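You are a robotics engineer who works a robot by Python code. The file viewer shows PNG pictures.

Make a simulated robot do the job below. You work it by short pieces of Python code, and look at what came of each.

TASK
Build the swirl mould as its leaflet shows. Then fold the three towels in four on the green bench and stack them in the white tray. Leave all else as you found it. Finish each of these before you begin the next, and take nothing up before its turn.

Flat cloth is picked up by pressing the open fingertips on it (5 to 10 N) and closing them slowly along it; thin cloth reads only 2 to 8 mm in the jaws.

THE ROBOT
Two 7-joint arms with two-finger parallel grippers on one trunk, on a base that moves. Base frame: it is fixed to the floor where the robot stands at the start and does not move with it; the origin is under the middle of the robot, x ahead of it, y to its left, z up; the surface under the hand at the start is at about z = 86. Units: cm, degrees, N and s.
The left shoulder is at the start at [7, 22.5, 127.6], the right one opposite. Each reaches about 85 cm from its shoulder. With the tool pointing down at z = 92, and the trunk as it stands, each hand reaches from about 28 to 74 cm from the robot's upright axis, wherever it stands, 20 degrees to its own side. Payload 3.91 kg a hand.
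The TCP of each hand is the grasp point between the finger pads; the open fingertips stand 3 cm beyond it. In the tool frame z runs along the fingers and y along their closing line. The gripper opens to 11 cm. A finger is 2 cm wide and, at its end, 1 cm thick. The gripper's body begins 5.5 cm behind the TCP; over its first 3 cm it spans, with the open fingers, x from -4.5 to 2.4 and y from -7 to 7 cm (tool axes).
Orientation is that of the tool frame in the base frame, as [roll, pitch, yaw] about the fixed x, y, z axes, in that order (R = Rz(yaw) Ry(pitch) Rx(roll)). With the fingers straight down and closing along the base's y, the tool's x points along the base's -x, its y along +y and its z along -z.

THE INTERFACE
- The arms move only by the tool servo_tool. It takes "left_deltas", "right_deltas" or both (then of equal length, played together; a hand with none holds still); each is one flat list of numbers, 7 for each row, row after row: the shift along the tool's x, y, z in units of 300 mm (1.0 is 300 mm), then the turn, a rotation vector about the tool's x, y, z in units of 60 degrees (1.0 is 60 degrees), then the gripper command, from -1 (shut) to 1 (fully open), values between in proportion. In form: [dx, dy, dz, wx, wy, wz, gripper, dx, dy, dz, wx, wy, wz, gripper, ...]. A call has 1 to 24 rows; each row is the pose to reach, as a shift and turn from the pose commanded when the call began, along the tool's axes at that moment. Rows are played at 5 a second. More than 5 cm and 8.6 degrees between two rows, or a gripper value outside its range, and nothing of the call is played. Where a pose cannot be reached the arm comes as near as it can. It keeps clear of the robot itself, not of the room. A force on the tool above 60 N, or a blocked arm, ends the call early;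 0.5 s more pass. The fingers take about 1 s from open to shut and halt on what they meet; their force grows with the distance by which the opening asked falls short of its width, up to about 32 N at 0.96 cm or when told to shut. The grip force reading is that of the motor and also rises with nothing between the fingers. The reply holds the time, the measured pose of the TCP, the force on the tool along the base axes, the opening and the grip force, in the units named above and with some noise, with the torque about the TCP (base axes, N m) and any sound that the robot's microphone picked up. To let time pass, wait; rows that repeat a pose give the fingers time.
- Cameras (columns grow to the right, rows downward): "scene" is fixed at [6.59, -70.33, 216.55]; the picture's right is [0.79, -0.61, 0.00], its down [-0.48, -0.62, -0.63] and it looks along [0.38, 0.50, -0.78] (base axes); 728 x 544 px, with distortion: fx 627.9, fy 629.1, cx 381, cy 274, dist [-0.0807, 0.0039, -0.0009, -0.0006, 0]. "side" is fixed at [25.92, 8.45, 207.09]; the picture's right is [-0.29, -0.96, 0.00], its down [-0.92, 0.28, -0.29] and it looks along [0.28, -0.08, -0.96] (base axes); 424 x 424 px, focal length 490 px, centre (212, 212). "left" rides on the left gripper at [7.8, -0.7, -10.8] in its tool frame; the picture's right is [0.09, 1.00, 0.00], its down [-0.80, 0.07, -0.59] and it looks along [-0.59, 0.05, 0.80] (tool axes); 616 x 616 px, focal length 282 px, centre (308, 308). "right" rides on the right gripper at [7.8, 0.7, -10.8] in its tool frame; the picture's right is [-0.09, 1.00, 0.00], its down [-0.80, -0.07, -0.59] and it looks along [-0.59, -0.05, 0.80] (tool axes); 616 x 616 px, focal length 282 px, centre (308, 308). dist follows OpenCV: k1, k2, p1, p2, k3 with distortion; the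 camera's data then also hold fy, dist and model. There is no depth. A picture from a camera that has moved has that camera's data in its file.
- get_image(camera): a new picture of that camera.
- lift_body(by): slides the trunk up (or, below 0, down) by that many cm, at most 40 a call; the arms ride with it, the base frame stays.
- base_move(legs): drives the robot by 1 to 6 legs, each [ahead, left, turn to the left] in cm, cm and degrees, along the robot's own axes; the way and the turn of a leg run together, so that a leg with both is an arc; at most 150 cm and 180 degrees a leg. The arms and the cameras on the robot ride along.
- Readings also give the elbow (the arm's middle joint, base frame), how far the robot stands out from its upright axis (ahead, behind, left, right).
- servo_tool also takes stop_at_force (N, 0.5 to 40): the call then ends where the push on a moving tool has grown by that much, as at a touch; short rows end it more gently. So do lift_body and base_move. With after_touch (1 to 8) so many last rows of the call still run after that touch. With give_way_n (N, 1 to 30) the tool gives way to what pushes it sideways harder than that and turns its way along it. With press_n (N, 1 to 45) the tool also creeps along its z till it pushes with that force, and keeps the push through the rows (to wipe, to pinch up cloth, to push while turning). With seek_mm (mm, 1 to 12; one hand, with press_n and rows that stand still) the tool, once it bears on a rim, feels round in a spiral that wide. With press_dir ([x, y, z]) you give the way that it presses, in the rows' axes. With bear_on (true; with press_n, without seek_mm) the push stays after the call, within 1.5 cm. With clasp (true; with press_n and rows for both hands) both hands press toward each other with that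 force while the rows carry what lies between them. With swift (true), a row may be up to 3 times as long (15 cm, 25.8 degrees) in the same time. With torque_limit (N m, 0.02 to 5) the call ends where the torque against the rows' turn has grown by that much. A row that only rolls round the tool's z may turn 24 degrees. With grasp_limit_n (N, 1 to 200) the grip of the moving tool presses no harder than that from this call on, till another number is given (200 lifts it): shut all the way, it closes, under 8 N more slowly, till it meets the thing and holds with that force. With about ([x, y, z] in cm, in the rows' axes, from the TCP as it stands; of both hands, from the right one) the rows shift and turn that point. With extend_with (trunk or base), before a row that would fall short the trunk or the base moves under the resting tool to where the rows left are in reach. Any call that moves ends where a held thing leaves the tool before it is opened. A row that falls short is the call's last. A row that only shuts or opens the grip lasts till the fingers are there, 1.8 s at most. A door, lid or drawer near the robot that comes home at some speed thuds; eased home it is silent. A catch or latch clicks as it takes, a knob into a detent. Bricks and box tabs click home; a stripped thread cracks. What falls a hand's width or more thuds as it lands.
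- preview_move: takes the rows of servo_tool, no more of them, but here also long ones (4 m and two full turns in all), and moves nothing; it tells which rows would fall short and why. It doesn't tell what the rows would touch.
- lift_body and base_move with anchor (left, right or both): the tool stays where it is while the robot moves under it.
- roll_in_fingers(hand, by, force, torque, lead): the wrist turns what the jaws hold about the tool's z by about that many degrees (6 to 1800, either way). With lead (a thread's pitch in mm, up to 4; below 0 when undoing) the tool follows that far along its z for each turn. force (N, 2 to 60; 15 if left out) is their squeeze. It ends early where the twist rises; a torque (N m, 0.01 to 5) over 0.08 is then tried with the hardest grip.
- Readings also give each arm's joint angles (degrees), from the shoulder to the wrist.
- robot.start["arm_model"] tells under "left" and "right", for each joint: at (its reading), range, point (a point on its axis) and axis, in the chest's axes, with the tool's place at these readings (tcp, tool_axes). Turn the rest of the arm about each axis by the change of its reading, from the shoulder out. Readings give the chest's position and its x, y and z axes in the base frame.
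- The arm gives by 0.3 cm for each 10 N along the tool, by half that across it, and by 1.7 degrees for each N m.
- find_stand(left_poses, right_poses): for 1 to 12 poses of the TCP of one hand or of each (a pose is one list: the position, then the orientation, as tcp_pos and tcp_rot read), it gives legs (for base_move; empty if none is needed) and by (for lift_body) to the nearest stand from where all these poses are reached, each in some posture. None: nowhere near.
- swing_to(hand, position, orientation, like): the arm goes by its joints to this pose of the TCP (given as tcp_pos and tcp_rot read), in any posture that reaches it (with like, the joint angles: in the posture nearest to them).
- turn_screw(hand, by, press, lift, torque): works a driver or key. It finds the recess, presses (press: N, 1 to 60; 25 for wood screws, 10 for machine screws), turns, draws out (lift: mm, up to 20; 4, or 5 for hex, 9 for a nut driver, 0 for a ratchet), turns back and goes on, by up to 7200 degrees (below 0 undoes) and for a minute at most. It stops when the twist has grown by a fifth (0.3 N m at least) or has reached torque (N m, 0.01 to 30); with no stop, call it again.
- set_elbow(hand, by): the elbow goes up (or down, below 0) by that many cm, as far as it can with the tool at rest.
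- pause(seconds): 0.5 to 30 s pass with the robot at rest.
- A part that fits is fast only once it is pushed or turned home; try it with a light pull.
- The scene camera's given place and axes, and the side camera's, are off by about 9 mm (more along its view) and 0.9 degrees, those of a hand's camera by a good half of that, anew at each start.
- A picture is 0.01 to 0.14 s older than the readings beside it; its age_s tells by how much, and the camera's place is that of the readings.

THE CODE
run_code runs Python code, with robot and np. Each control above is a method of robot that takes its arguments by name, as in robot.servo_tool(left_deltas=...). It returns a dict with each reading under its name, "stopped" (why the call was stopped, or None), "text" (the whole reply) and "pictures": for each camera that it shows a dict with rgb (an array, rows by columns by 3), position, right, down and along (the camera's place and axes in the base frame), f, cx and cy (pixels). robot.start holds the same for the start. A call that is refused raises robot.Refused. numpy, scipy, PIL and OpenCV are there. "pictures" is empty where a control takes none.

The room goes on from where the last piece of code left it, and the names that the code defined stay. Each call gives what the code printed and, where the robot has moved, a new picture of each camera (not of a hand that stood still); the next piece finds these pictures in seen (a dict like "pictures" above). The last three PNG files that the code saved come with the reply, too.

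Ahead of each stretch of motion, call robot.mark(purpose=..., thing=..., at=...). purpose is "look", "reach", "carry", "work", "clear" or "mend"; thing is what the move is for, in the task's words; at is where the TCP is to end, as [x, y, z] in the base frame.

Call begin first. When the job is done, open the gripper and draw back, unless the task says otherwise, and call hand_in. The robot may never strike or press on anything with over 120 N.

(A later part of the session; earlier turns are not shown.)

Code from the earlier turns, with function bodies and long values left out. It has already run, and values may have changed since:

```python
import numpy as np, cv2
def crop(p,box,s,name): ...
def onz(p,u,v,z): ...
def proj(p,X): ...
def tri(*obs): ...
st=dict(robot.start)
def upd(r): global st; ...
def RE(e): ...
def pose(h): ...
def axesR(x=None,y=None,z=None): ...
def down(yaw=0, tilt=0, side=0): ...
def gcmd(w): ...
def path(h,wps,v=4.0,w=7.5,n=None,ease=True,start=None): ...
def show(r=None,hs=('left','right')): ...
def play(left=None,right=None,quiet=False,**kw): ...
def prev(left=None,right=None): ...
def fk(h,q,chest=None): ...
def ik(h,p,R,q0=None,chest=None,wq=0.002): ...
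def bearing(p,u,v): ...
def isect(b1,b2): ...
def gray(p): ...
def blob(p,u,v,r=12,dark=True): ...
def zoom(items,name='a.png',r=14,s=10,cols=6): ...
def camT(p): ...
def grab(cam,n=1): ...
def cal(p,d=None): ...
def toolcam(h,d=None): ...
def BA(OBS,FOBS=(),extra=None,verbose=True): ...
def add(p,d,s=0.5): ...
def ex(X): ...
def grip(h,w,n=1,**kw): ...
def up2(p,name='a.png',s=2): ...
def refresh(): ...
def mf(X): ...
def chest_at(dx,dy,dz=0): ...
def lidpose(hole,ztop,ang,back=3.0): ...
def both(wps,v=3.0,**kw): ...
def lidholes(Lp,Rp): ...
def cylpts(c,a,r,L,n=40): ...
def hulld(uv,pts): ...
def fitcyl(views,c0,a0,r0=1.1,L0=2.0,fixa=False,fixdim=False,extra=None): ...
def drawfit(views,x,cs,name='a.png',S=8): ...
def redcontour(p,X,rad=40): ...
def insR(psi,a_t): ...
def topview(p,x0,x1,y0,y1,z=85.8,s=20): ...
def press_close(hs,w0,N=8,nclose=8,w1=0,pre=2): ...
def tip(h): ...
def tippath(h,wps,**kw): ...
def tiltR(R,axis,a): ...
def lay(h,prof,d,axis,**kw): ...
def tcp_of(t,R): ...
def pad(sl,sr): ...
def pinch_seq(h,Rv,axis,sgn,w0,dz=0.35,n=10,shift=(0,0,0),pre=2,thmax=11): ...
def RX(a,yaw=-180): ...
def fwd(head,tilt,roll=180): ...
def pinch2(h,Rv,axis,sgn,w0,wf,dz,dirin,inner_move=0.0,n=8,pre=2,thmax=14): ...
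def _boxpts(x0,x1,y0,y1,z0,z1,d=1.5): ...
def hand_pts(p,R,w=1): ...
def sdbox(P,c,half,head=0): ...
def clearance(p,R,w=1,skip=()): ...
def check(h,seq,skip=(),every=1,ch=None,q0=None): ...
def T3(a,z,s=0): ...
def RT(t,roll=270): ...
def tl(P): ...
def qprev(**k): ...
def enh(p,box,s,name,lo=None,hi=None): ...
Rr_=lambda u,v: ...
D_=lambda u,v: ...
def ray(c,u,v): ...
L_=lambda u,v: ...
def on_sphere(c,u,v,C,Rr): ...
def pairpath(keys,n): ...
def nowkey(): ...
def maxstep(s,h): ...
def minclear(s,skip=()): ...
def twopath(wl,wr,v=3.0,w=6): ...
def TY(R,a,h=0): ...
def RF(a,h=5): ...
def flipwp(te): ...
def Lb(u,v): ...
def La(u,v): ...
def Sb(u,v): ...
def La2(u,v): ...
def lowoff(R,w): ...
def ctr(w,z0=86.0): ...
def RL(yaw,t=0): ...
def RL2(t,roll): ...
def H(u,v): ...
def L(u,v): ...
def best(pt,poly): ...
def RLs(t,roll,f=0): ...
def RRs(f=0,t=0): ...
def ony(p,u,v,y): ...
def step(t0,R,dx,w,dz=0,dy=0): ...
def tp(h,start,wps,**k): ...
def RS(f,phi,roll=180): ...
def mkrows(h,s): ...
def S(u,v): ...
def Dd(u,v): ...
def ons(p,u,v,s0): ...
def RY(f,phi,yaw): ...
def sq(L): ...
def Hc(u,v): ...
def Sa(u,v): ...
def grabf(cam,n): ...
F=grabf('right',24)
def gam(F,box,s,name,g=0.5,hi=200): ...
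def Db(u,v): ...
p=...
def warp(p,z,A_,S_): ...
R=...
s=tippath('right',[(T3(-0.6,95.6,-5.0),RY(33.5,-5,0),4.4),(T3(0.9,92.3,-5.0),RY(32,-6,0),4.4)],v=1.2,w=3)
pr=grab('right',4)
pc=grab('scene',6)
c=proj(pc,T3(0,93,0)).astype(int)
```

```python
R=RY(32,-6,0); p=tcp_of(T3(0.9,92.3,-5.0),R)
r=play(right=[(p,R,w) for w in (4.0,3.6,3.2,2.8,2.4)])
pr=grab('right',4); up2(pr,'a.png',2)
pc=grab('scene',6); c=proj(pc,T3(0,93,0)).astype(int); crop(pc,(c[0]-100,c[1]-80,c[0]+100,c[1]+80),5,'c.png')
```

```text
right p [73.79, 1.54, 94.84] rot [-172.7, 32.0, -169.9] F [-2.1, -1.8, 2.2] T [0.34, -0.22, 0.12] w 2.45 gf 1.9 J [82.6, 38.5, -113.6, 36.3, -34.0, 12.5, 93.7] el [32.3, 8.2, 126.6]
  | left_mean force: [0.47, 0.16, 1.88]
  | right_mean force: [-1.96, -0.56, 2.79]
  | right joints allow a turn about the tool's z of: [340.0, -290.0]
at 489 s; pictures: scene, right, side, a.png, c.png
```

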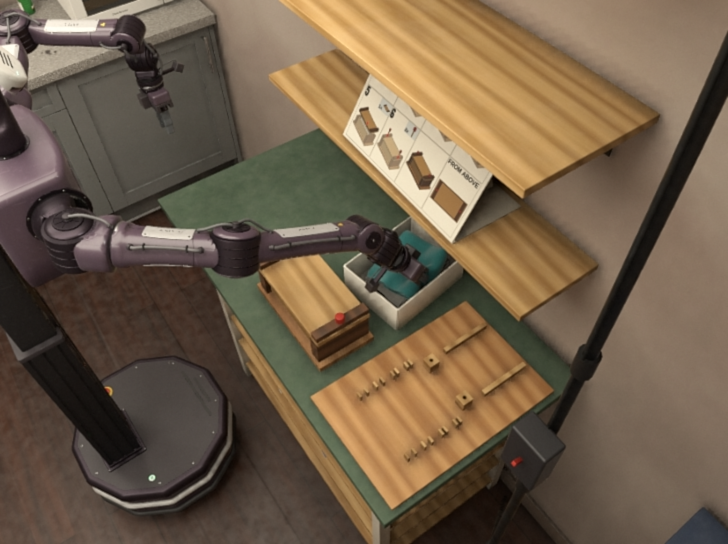

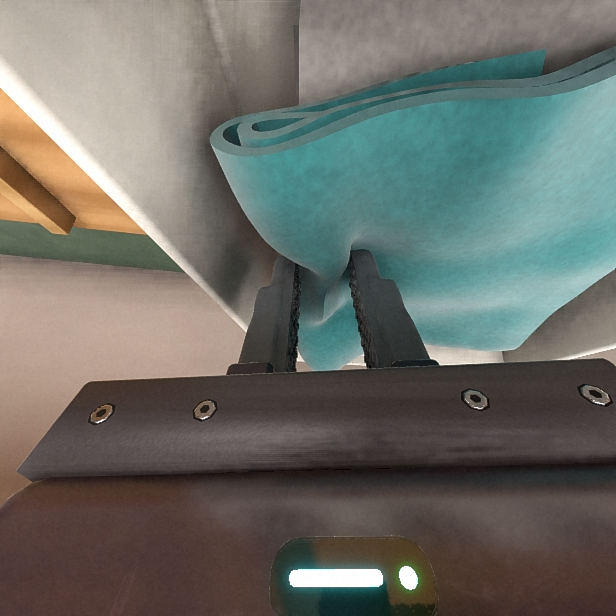

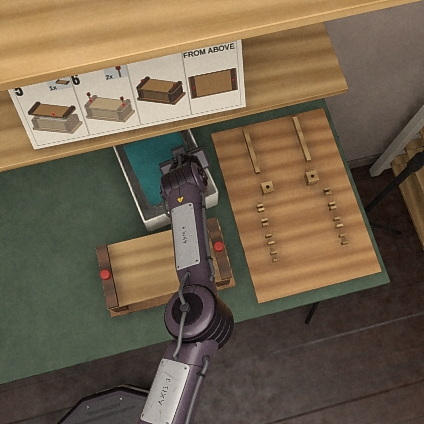

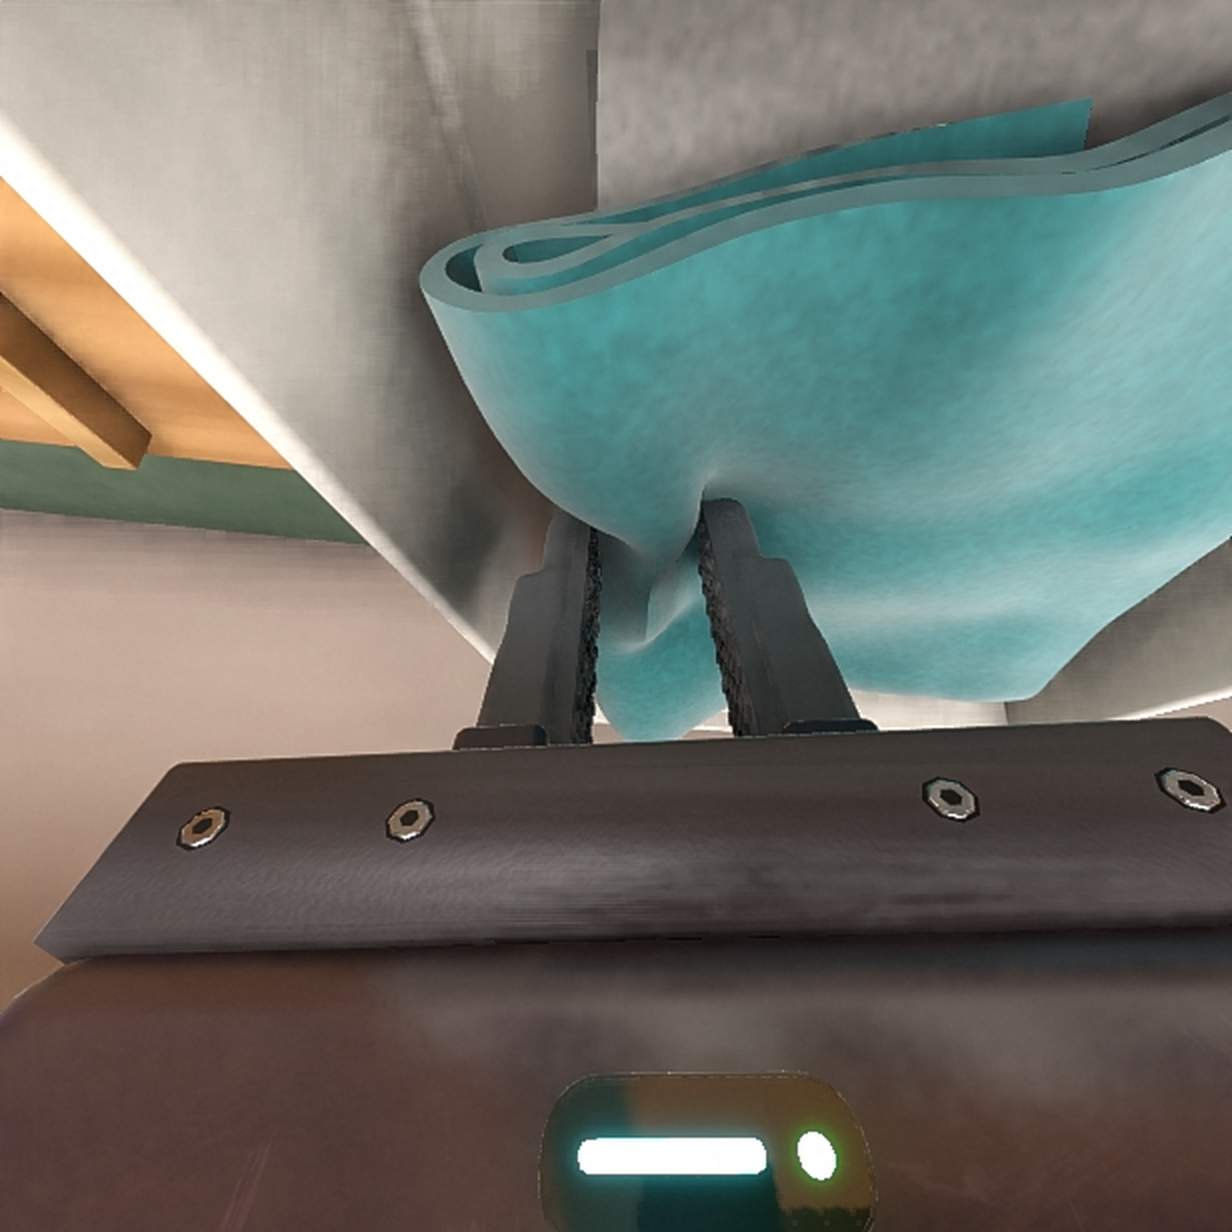

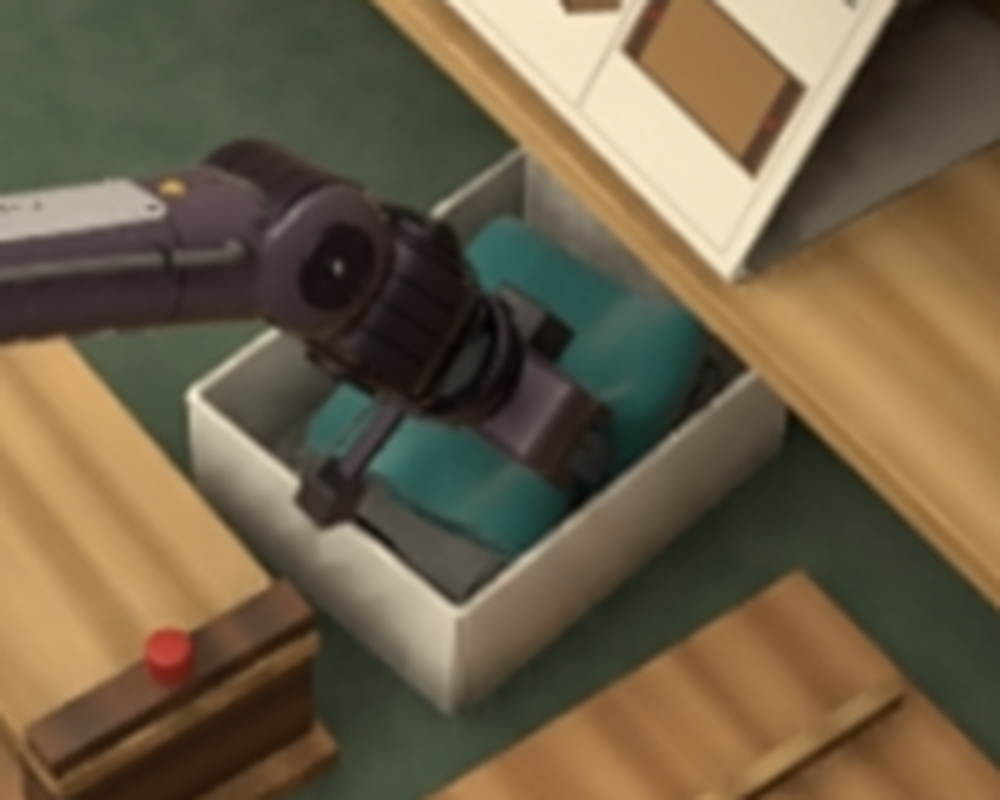

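```python
R=RY(32,-6,0)
rows=[(tcp_of(T3(0.9,z,s_),R),R,w) for z,s_,w in [(92.35,-4.9,2.0),(92.4,-4.75,1.65),(92.47,-4.6,1.3),(92.53,-4.45,0.9),(92.58,-4.3,0.5),(92.6,-4.25,0),(92.6,-4.25,0),(92.6,-4.25,0)]]
r=play(right=rows)
pr=grab('right',4); up2(pr,'a.png',2)
pc=grab('scene',6); c=proj(pc,T3(0,93,0)).astype(int); crop(pc,(c[0]-100,c[1]-80,c[0]+100,c[1]+80),5,'c.png')
```

```text
right p [73.66, 2.15, 95.08] rot [-172.9, 31.6, -169.7] F [-3.2, -3.0, 2.1] T [0.23, -0.48, -0.04] w 1.1 gf 30.9 J [83.3, 39.0, -113.3, 38.1, -34.9, 11.7, 93.7] el [32.2, 8.0, 126.9]
  | left_mean force: [0.37, 0.3, 1.76]
  | right_mean force: [-3.22, -2.88, 2.04]
  | right joints allow a turn about the tool's z of: [340.0, -290.0]
at 491 s; pictures: scene, right, side, a.png, c.png
```

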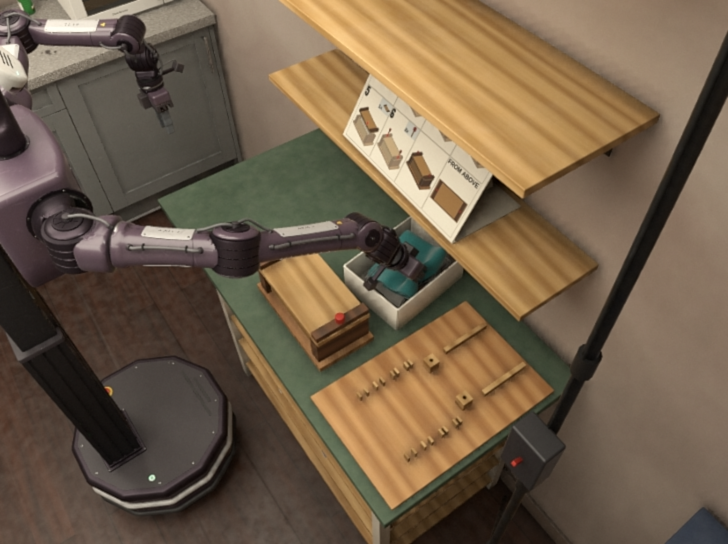

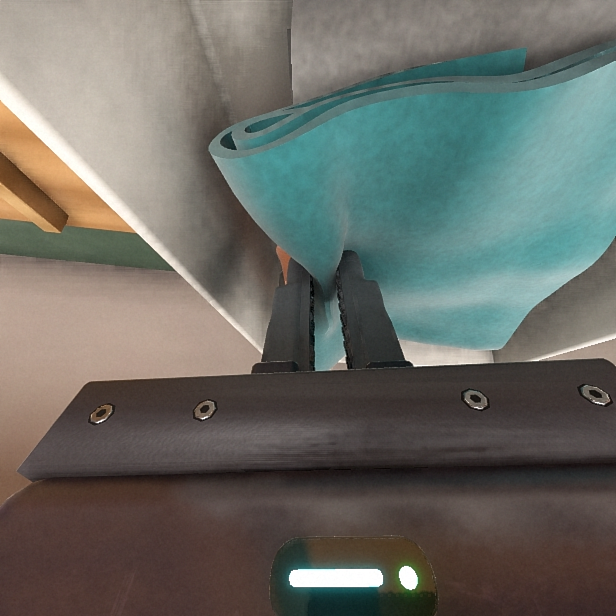

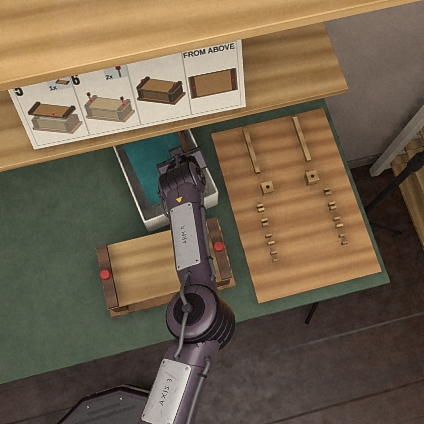

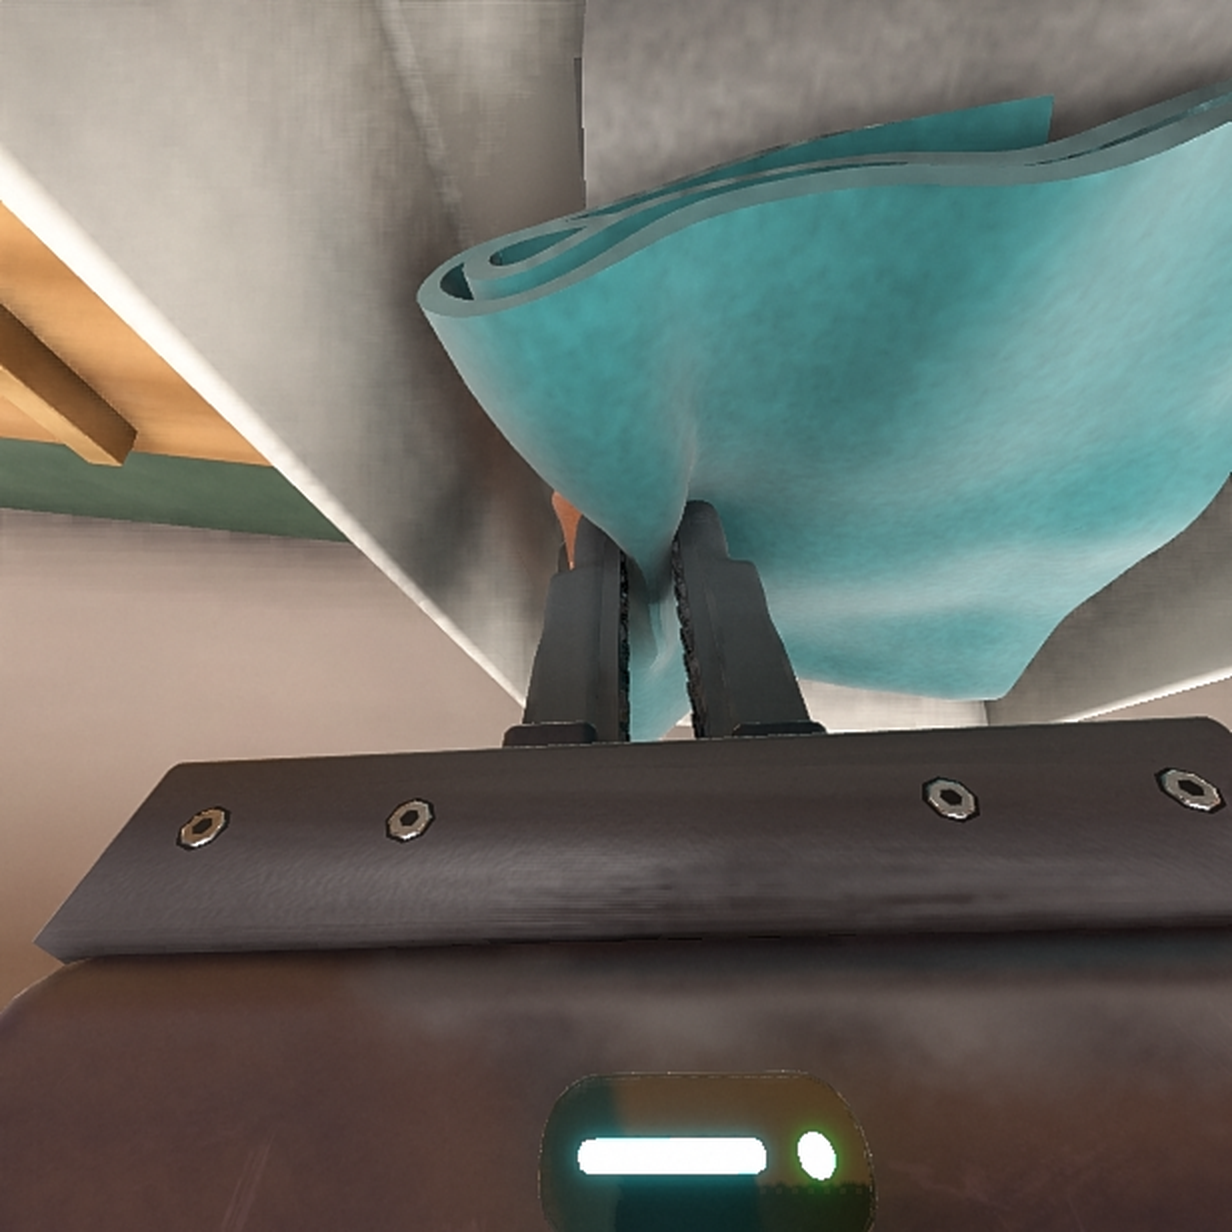

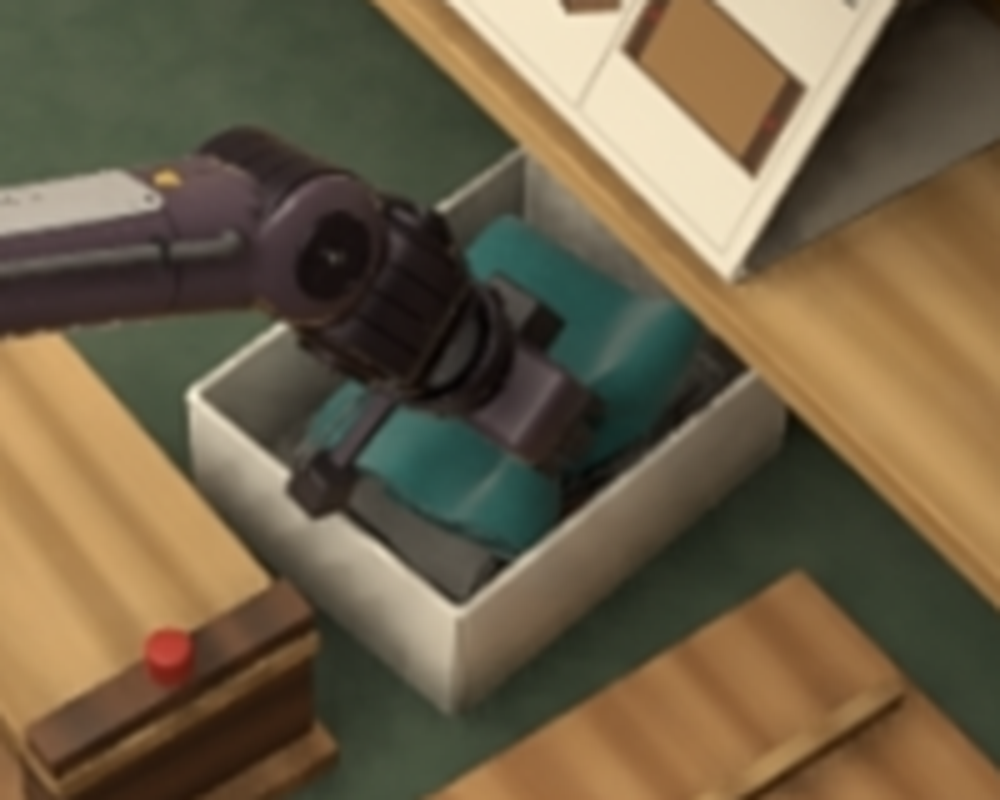

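```python
pr=grab('right',10); crop(pr,(240,200,380,340),8,'a.png')
pc=grab('scene',16); c=proj(pc,T3(0,92,-6)).astype(int); enh(pc,(c[0]-45,c[1]-40,c[0]+45,c[1]+40),12,'c.png',lo=5,hi=140)
ps_=grab('side',16); c=proj(ps_,T3(0,92,-6)).astype(int); enh(ps_,(c[0]-45,c[1]-45,c[0]+45,c[1]+45),11,'b.png',lo=5,hi=160)
```

```text
at 491 s; pictures: a.png, c.png, b.png
```

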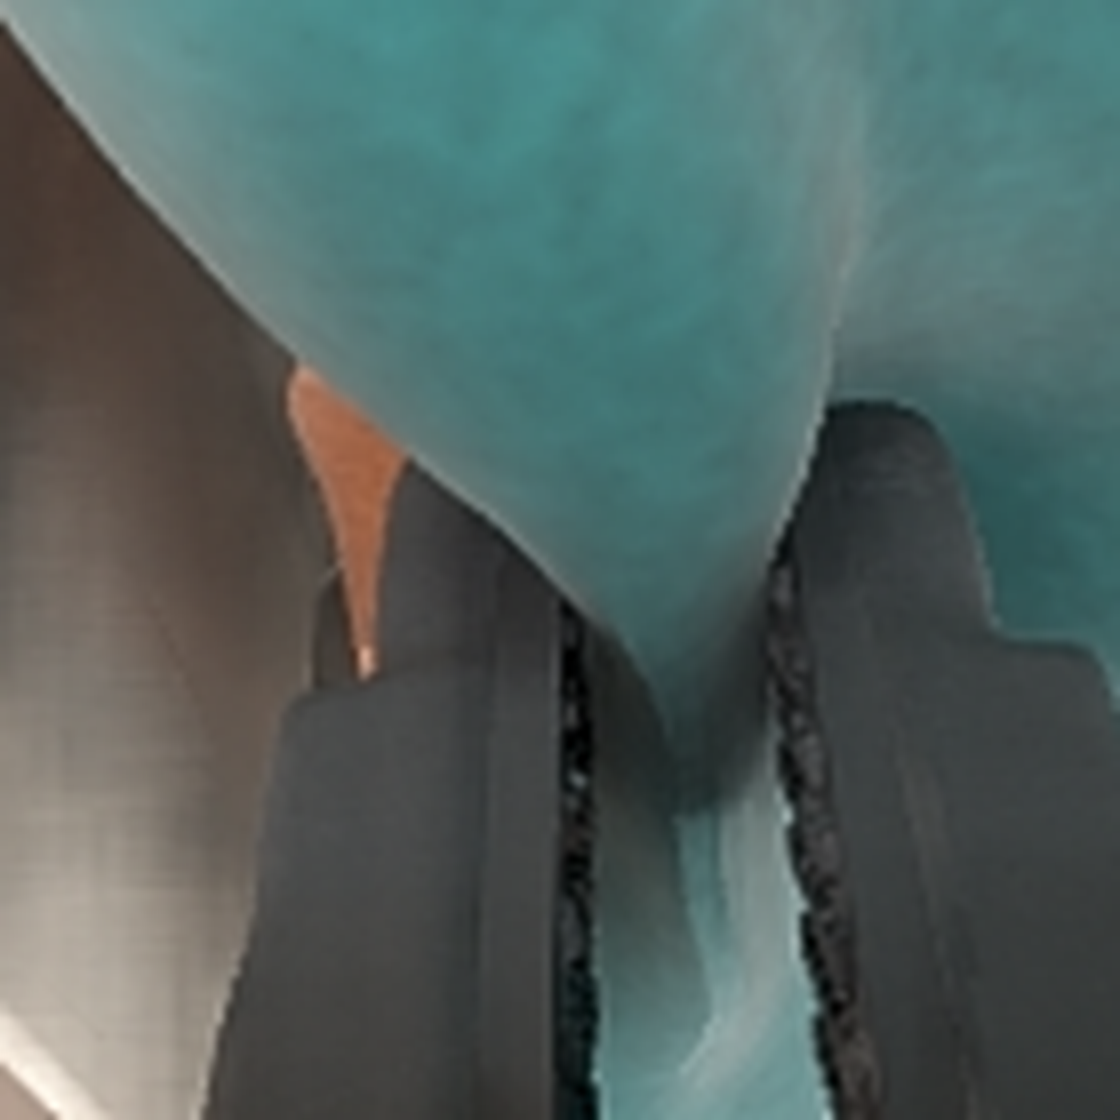

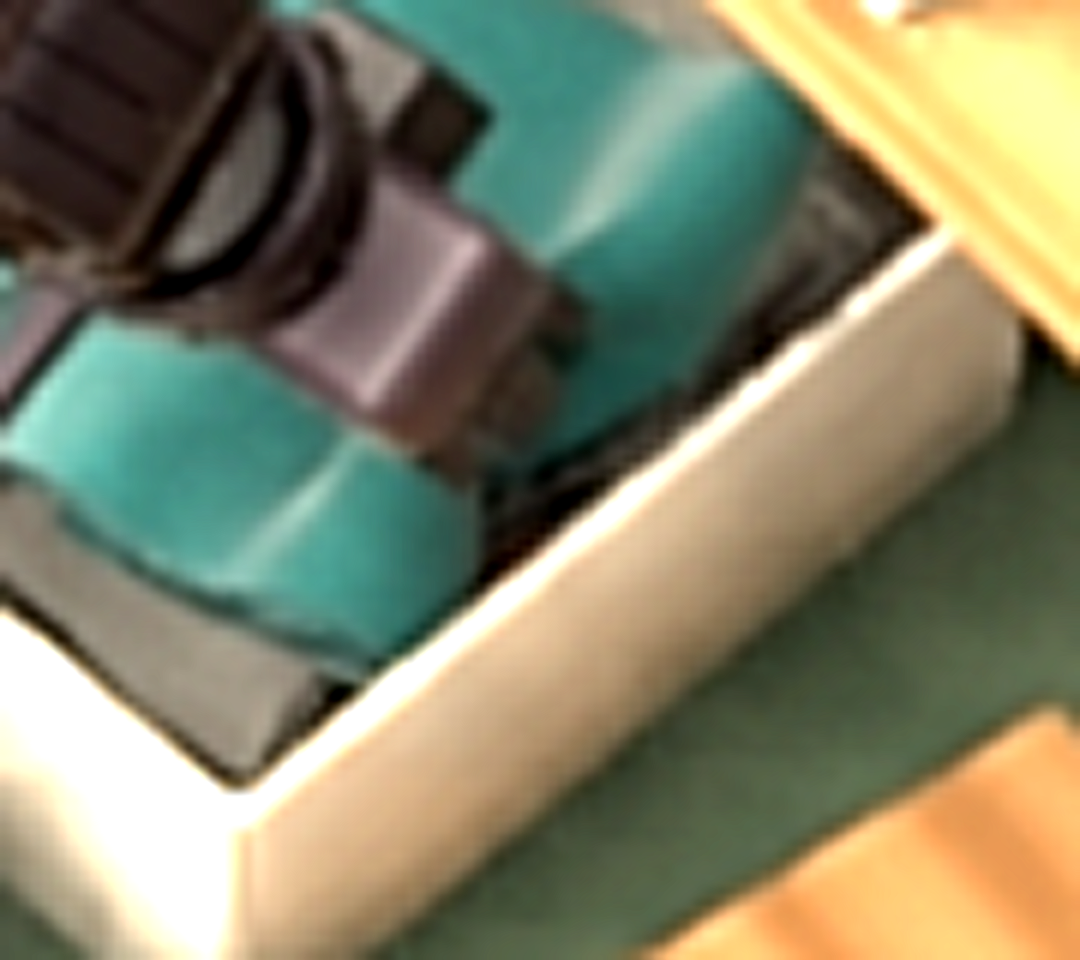

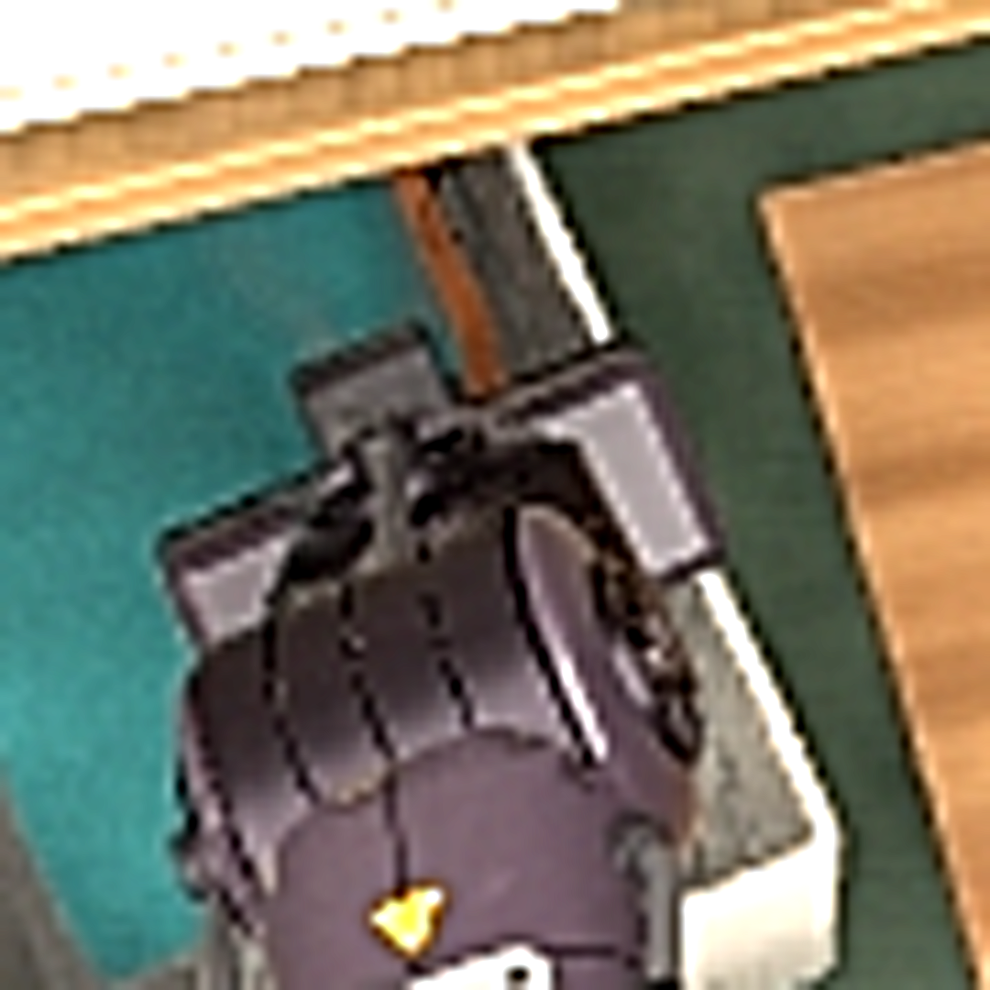

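```python
s=tippath('right',[(T3(0.9,95.3,-3.9),RY(34,-6,0),0),(T3(0.9,98,-2.6),RY(37,-5,0),0)],v=1.3,w=3)
q=qprev(right=s); print(len(s),minclear(s),q)
if 'every row' in q:
    r=play(right=s)
pr=grab('right',4); up2(pr,'a.png',2)
pc=grab('scene',6); c=proj(pc,T3(0,93,0)).astype(int); crop(pc,(c[0]-70,c[1]-65,c[0]+70,c[1]+55),7,'c.png')
```

```text
6 {'shelf': 2.0, 'leaflet': 4.1, 'mould': 1.4, 'trayN': 3.7, 'trayR': 2.4} every row is in reach
right p [73.21, 3.84, 100.37] rot [-174.1, 36.9, -169.8] F [-1.3, -1.0, -0.6] T [0.28, -0.04, -0.11] w 1.09 gf 29.7 J [89.9, 48.5, -111.9, 55.3, -34.4, 4.9, 96.0] el [29.2, 4.2, 130.0]
  | right joints allow a turn about the tool's z of: [350.0, -290.0]
at 493 s; pictures: scene, right, side, a.png, c.png
```

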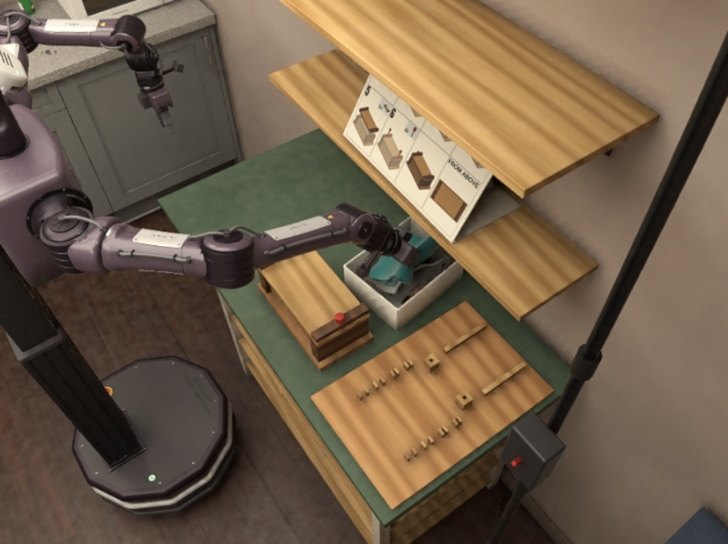

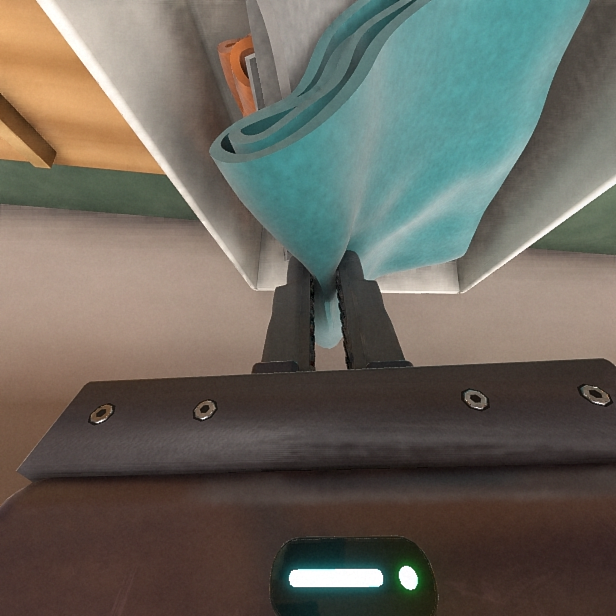

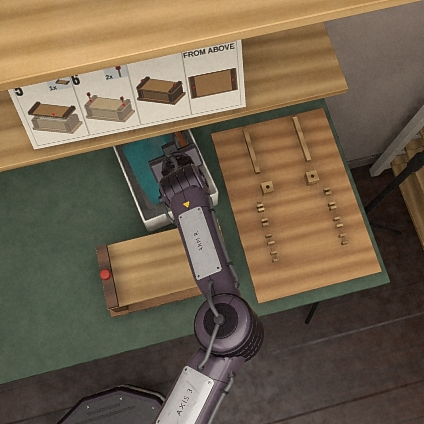

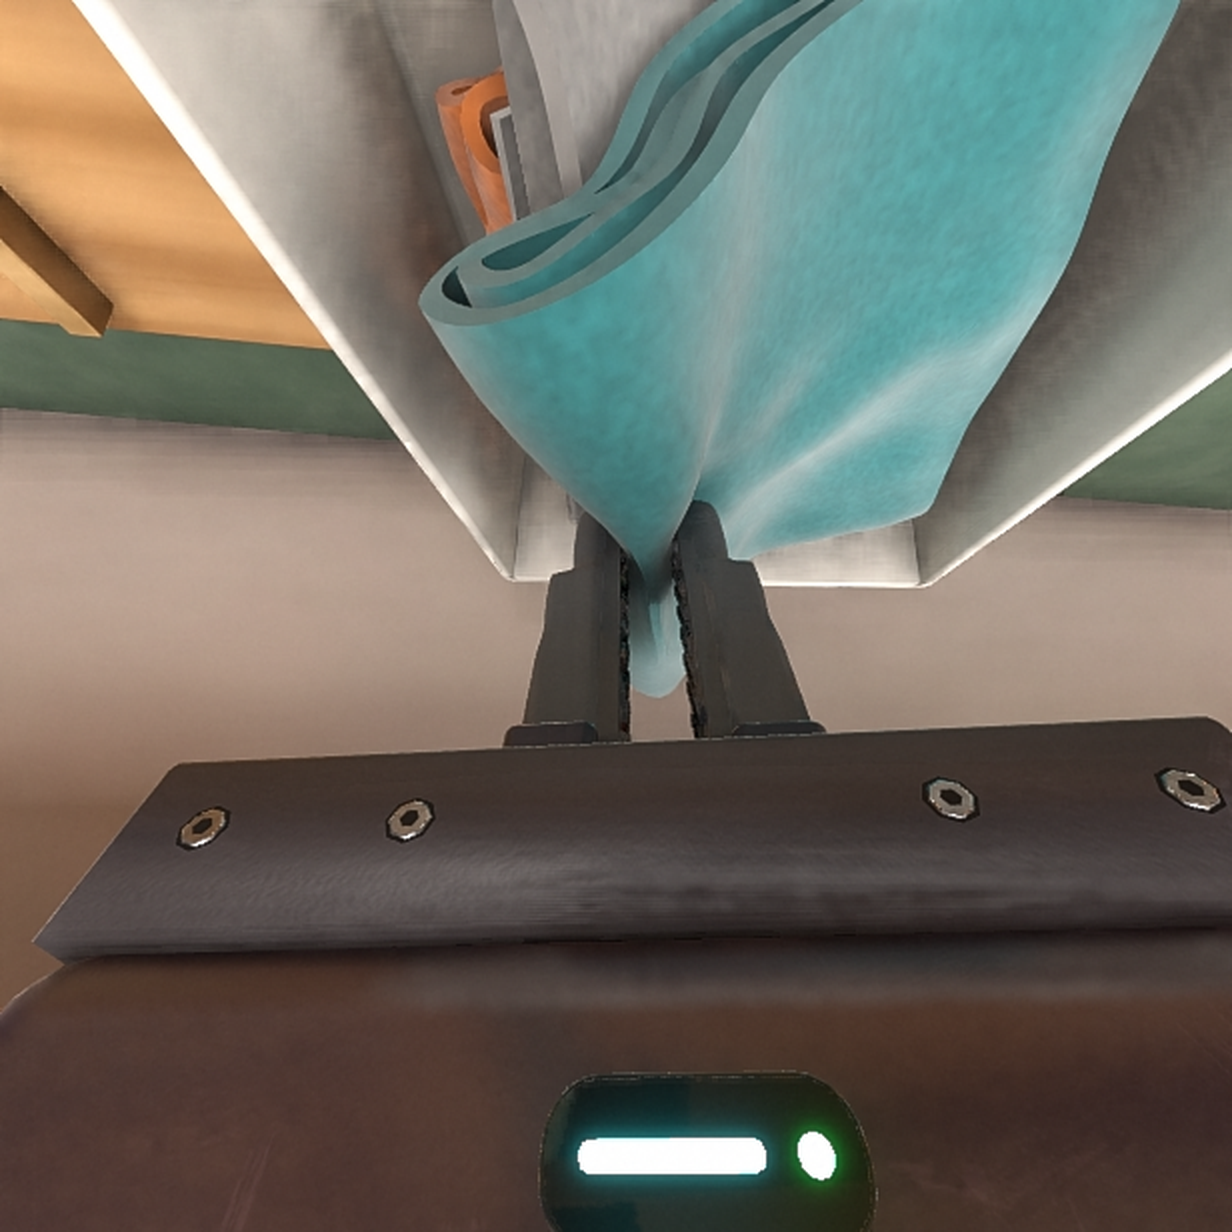

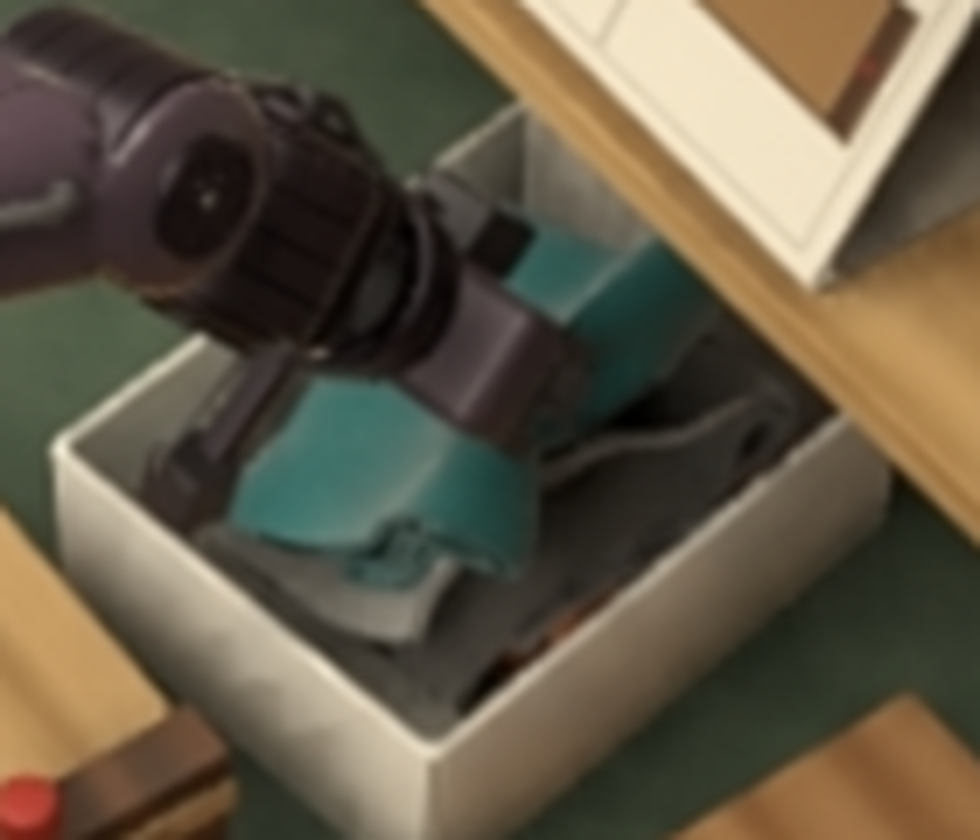

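```python
a=grabf('scene',30); pc2=dict(pc); pc2['rgb']=(np.clip(a/255,0,1)**0.6*255).astype(np.uint8)
c=proj(pc,T3(0,93,-4)).astype(int); enh(pc2,(c[0]-50,c[1]-42,c[0]+50,c[1]+42),12,'c.png',lo=30,hi=190)
pr=grab('right',8); crop(pr,(180,0,440,260),4.5,'a.png')
ps_=grab('side',16); c=proj(ps_,T3(0,92,-2)).astype(int); enh(ps_,(c[0]-50,c[1]-45,c[0]+50,c[1]+55),10,'b.png',lo=5,hi=160)
```

```text
at 493 s; pictures: c.png, a.png, b.png
```

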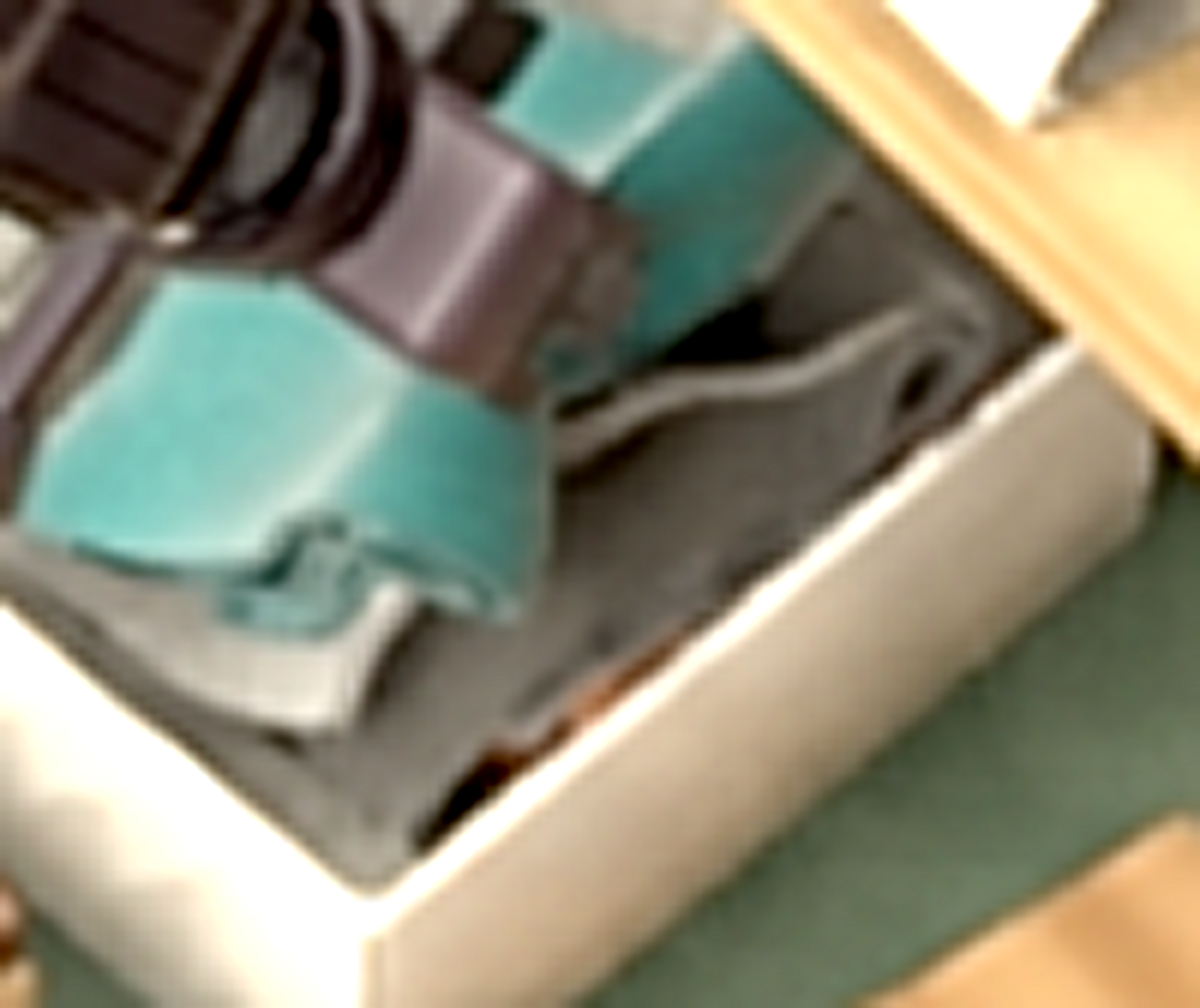

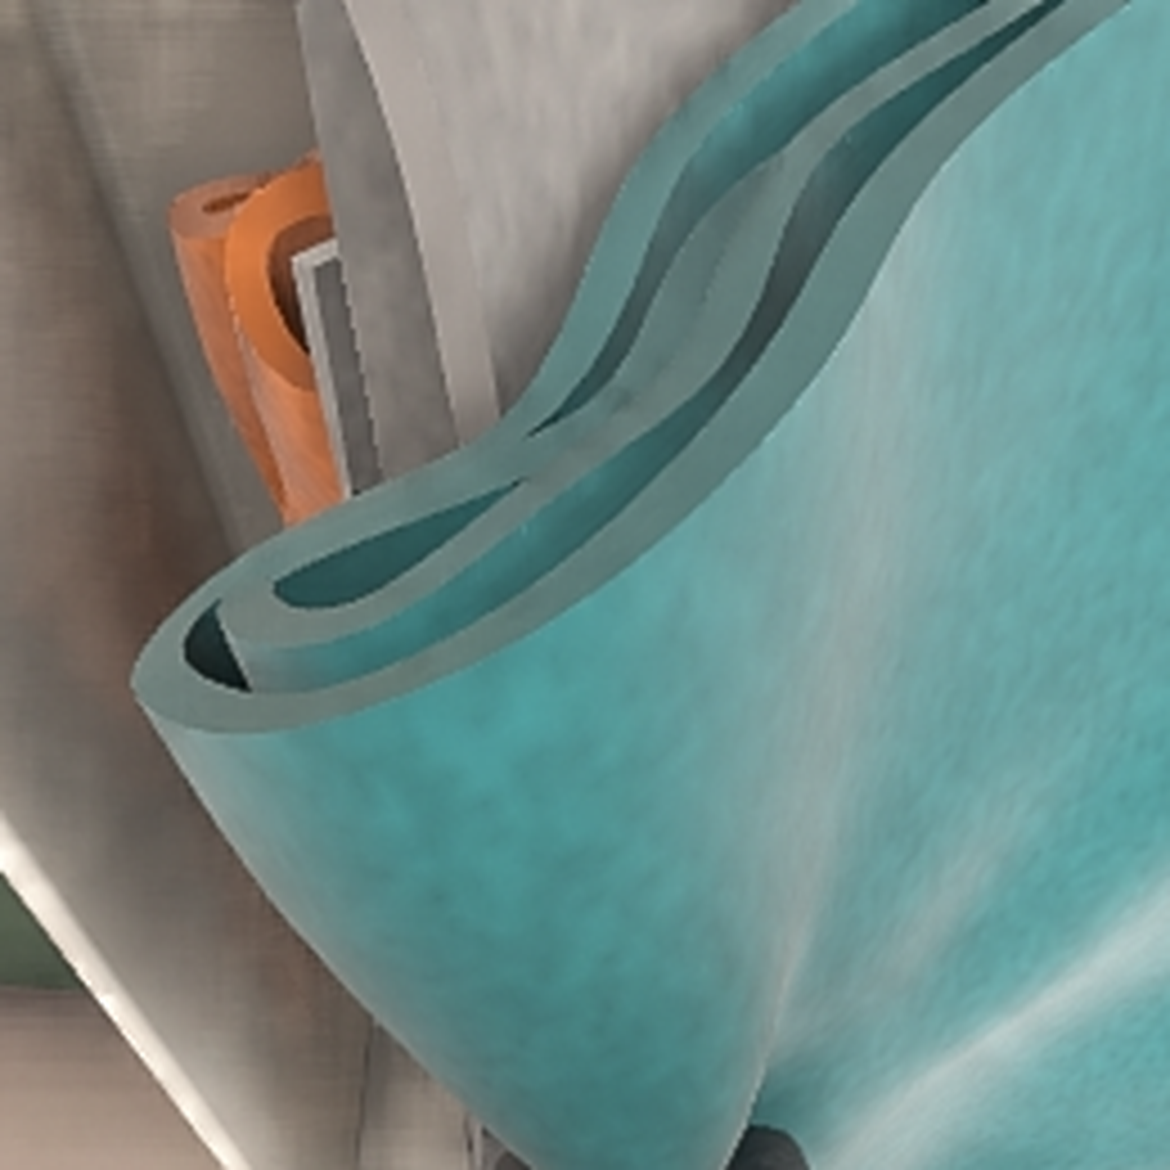

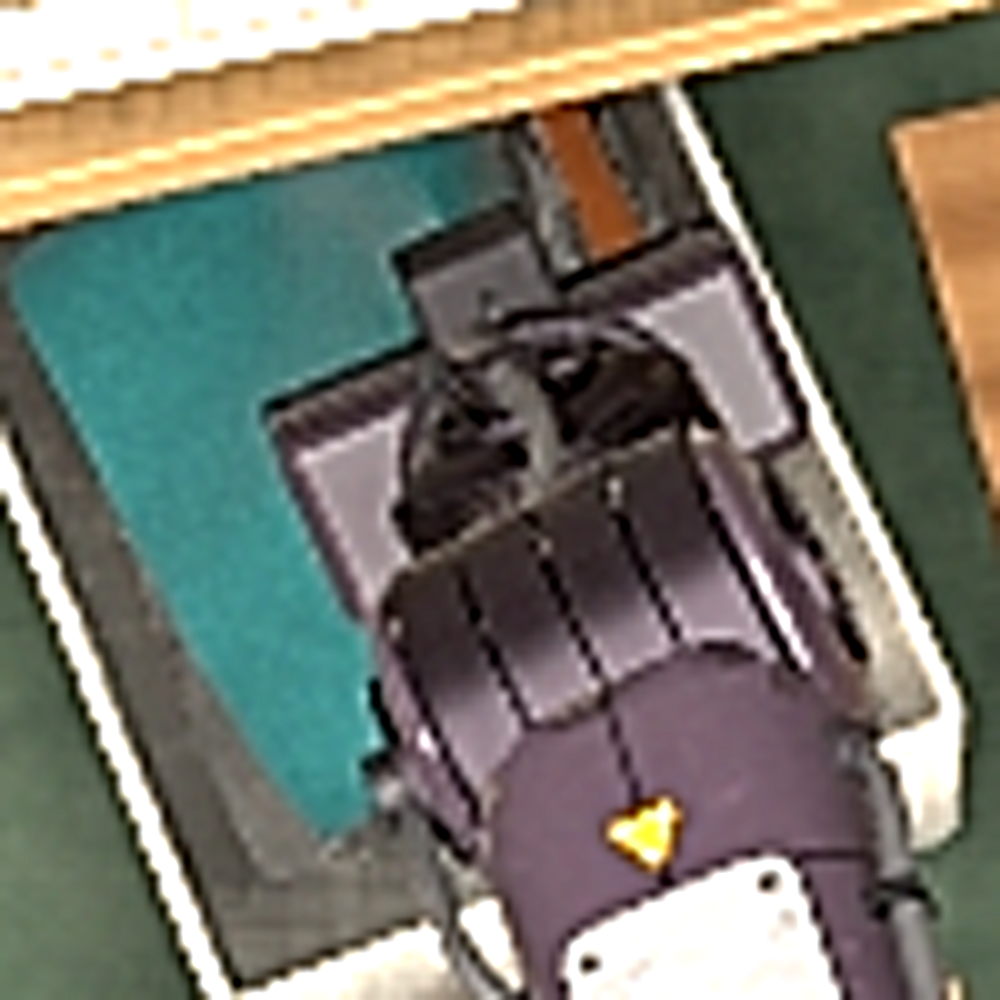

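```python
s=tippath('right',[(T3(0.9,95.4,-4.2),RY(34,-6,0),0)],v=1.2,w=3)
s+= [(s[-1][0],s[-1][1],w) for w in (1.5,1.9,1.9,1.9)]
q=qprev(right=s); print(len(s),minclear(s),q)
if 'every row' in q:
    r=play(right=s)
def look(z=93):
    global pr,pc
    pr=grab('right',4); up2(pr,'a.png',2)
    a=grabf('scene',16); pc2=dict(pc); pc2['rgb']=(np.clip(a/255,0,1)**0.6*255).astype(np.uint8)
    c=proj(pc,T3(0,z,-2)).astype(int); enh(pc2,(c[0]-60,c[1]-50,c[0]+55,c[1]+48),10,'c.png',lo=30,hi=190)
look()
```

```text
9 {'shelf': 2.2, 'leaflet': 4.1, 'mould': 1.9, 'trayR': 2.8} every row is in reach
right p [73.58, 2.33, 97.82] rot [-172.6, 33.8, -169.6] F [-2.0, -0.4, 1.4] T [0.0, 0.05, 0.23] w 1.94 gf 0.7 J [86.8, 43.6, -112.8, 46.1, -35.0, 8.1, 94.4] el [30.9, 6.1, 128.7]
  | left_mean force: [0.67, 0.25, 1.6]
  | right_mean force: [-1.64, -0.4, 1.15]
  | right joints allow a turn about the tool's z of: [340.0, -290.0]
at 495 s; pictures: scene, right, side, a.png, c.png
```

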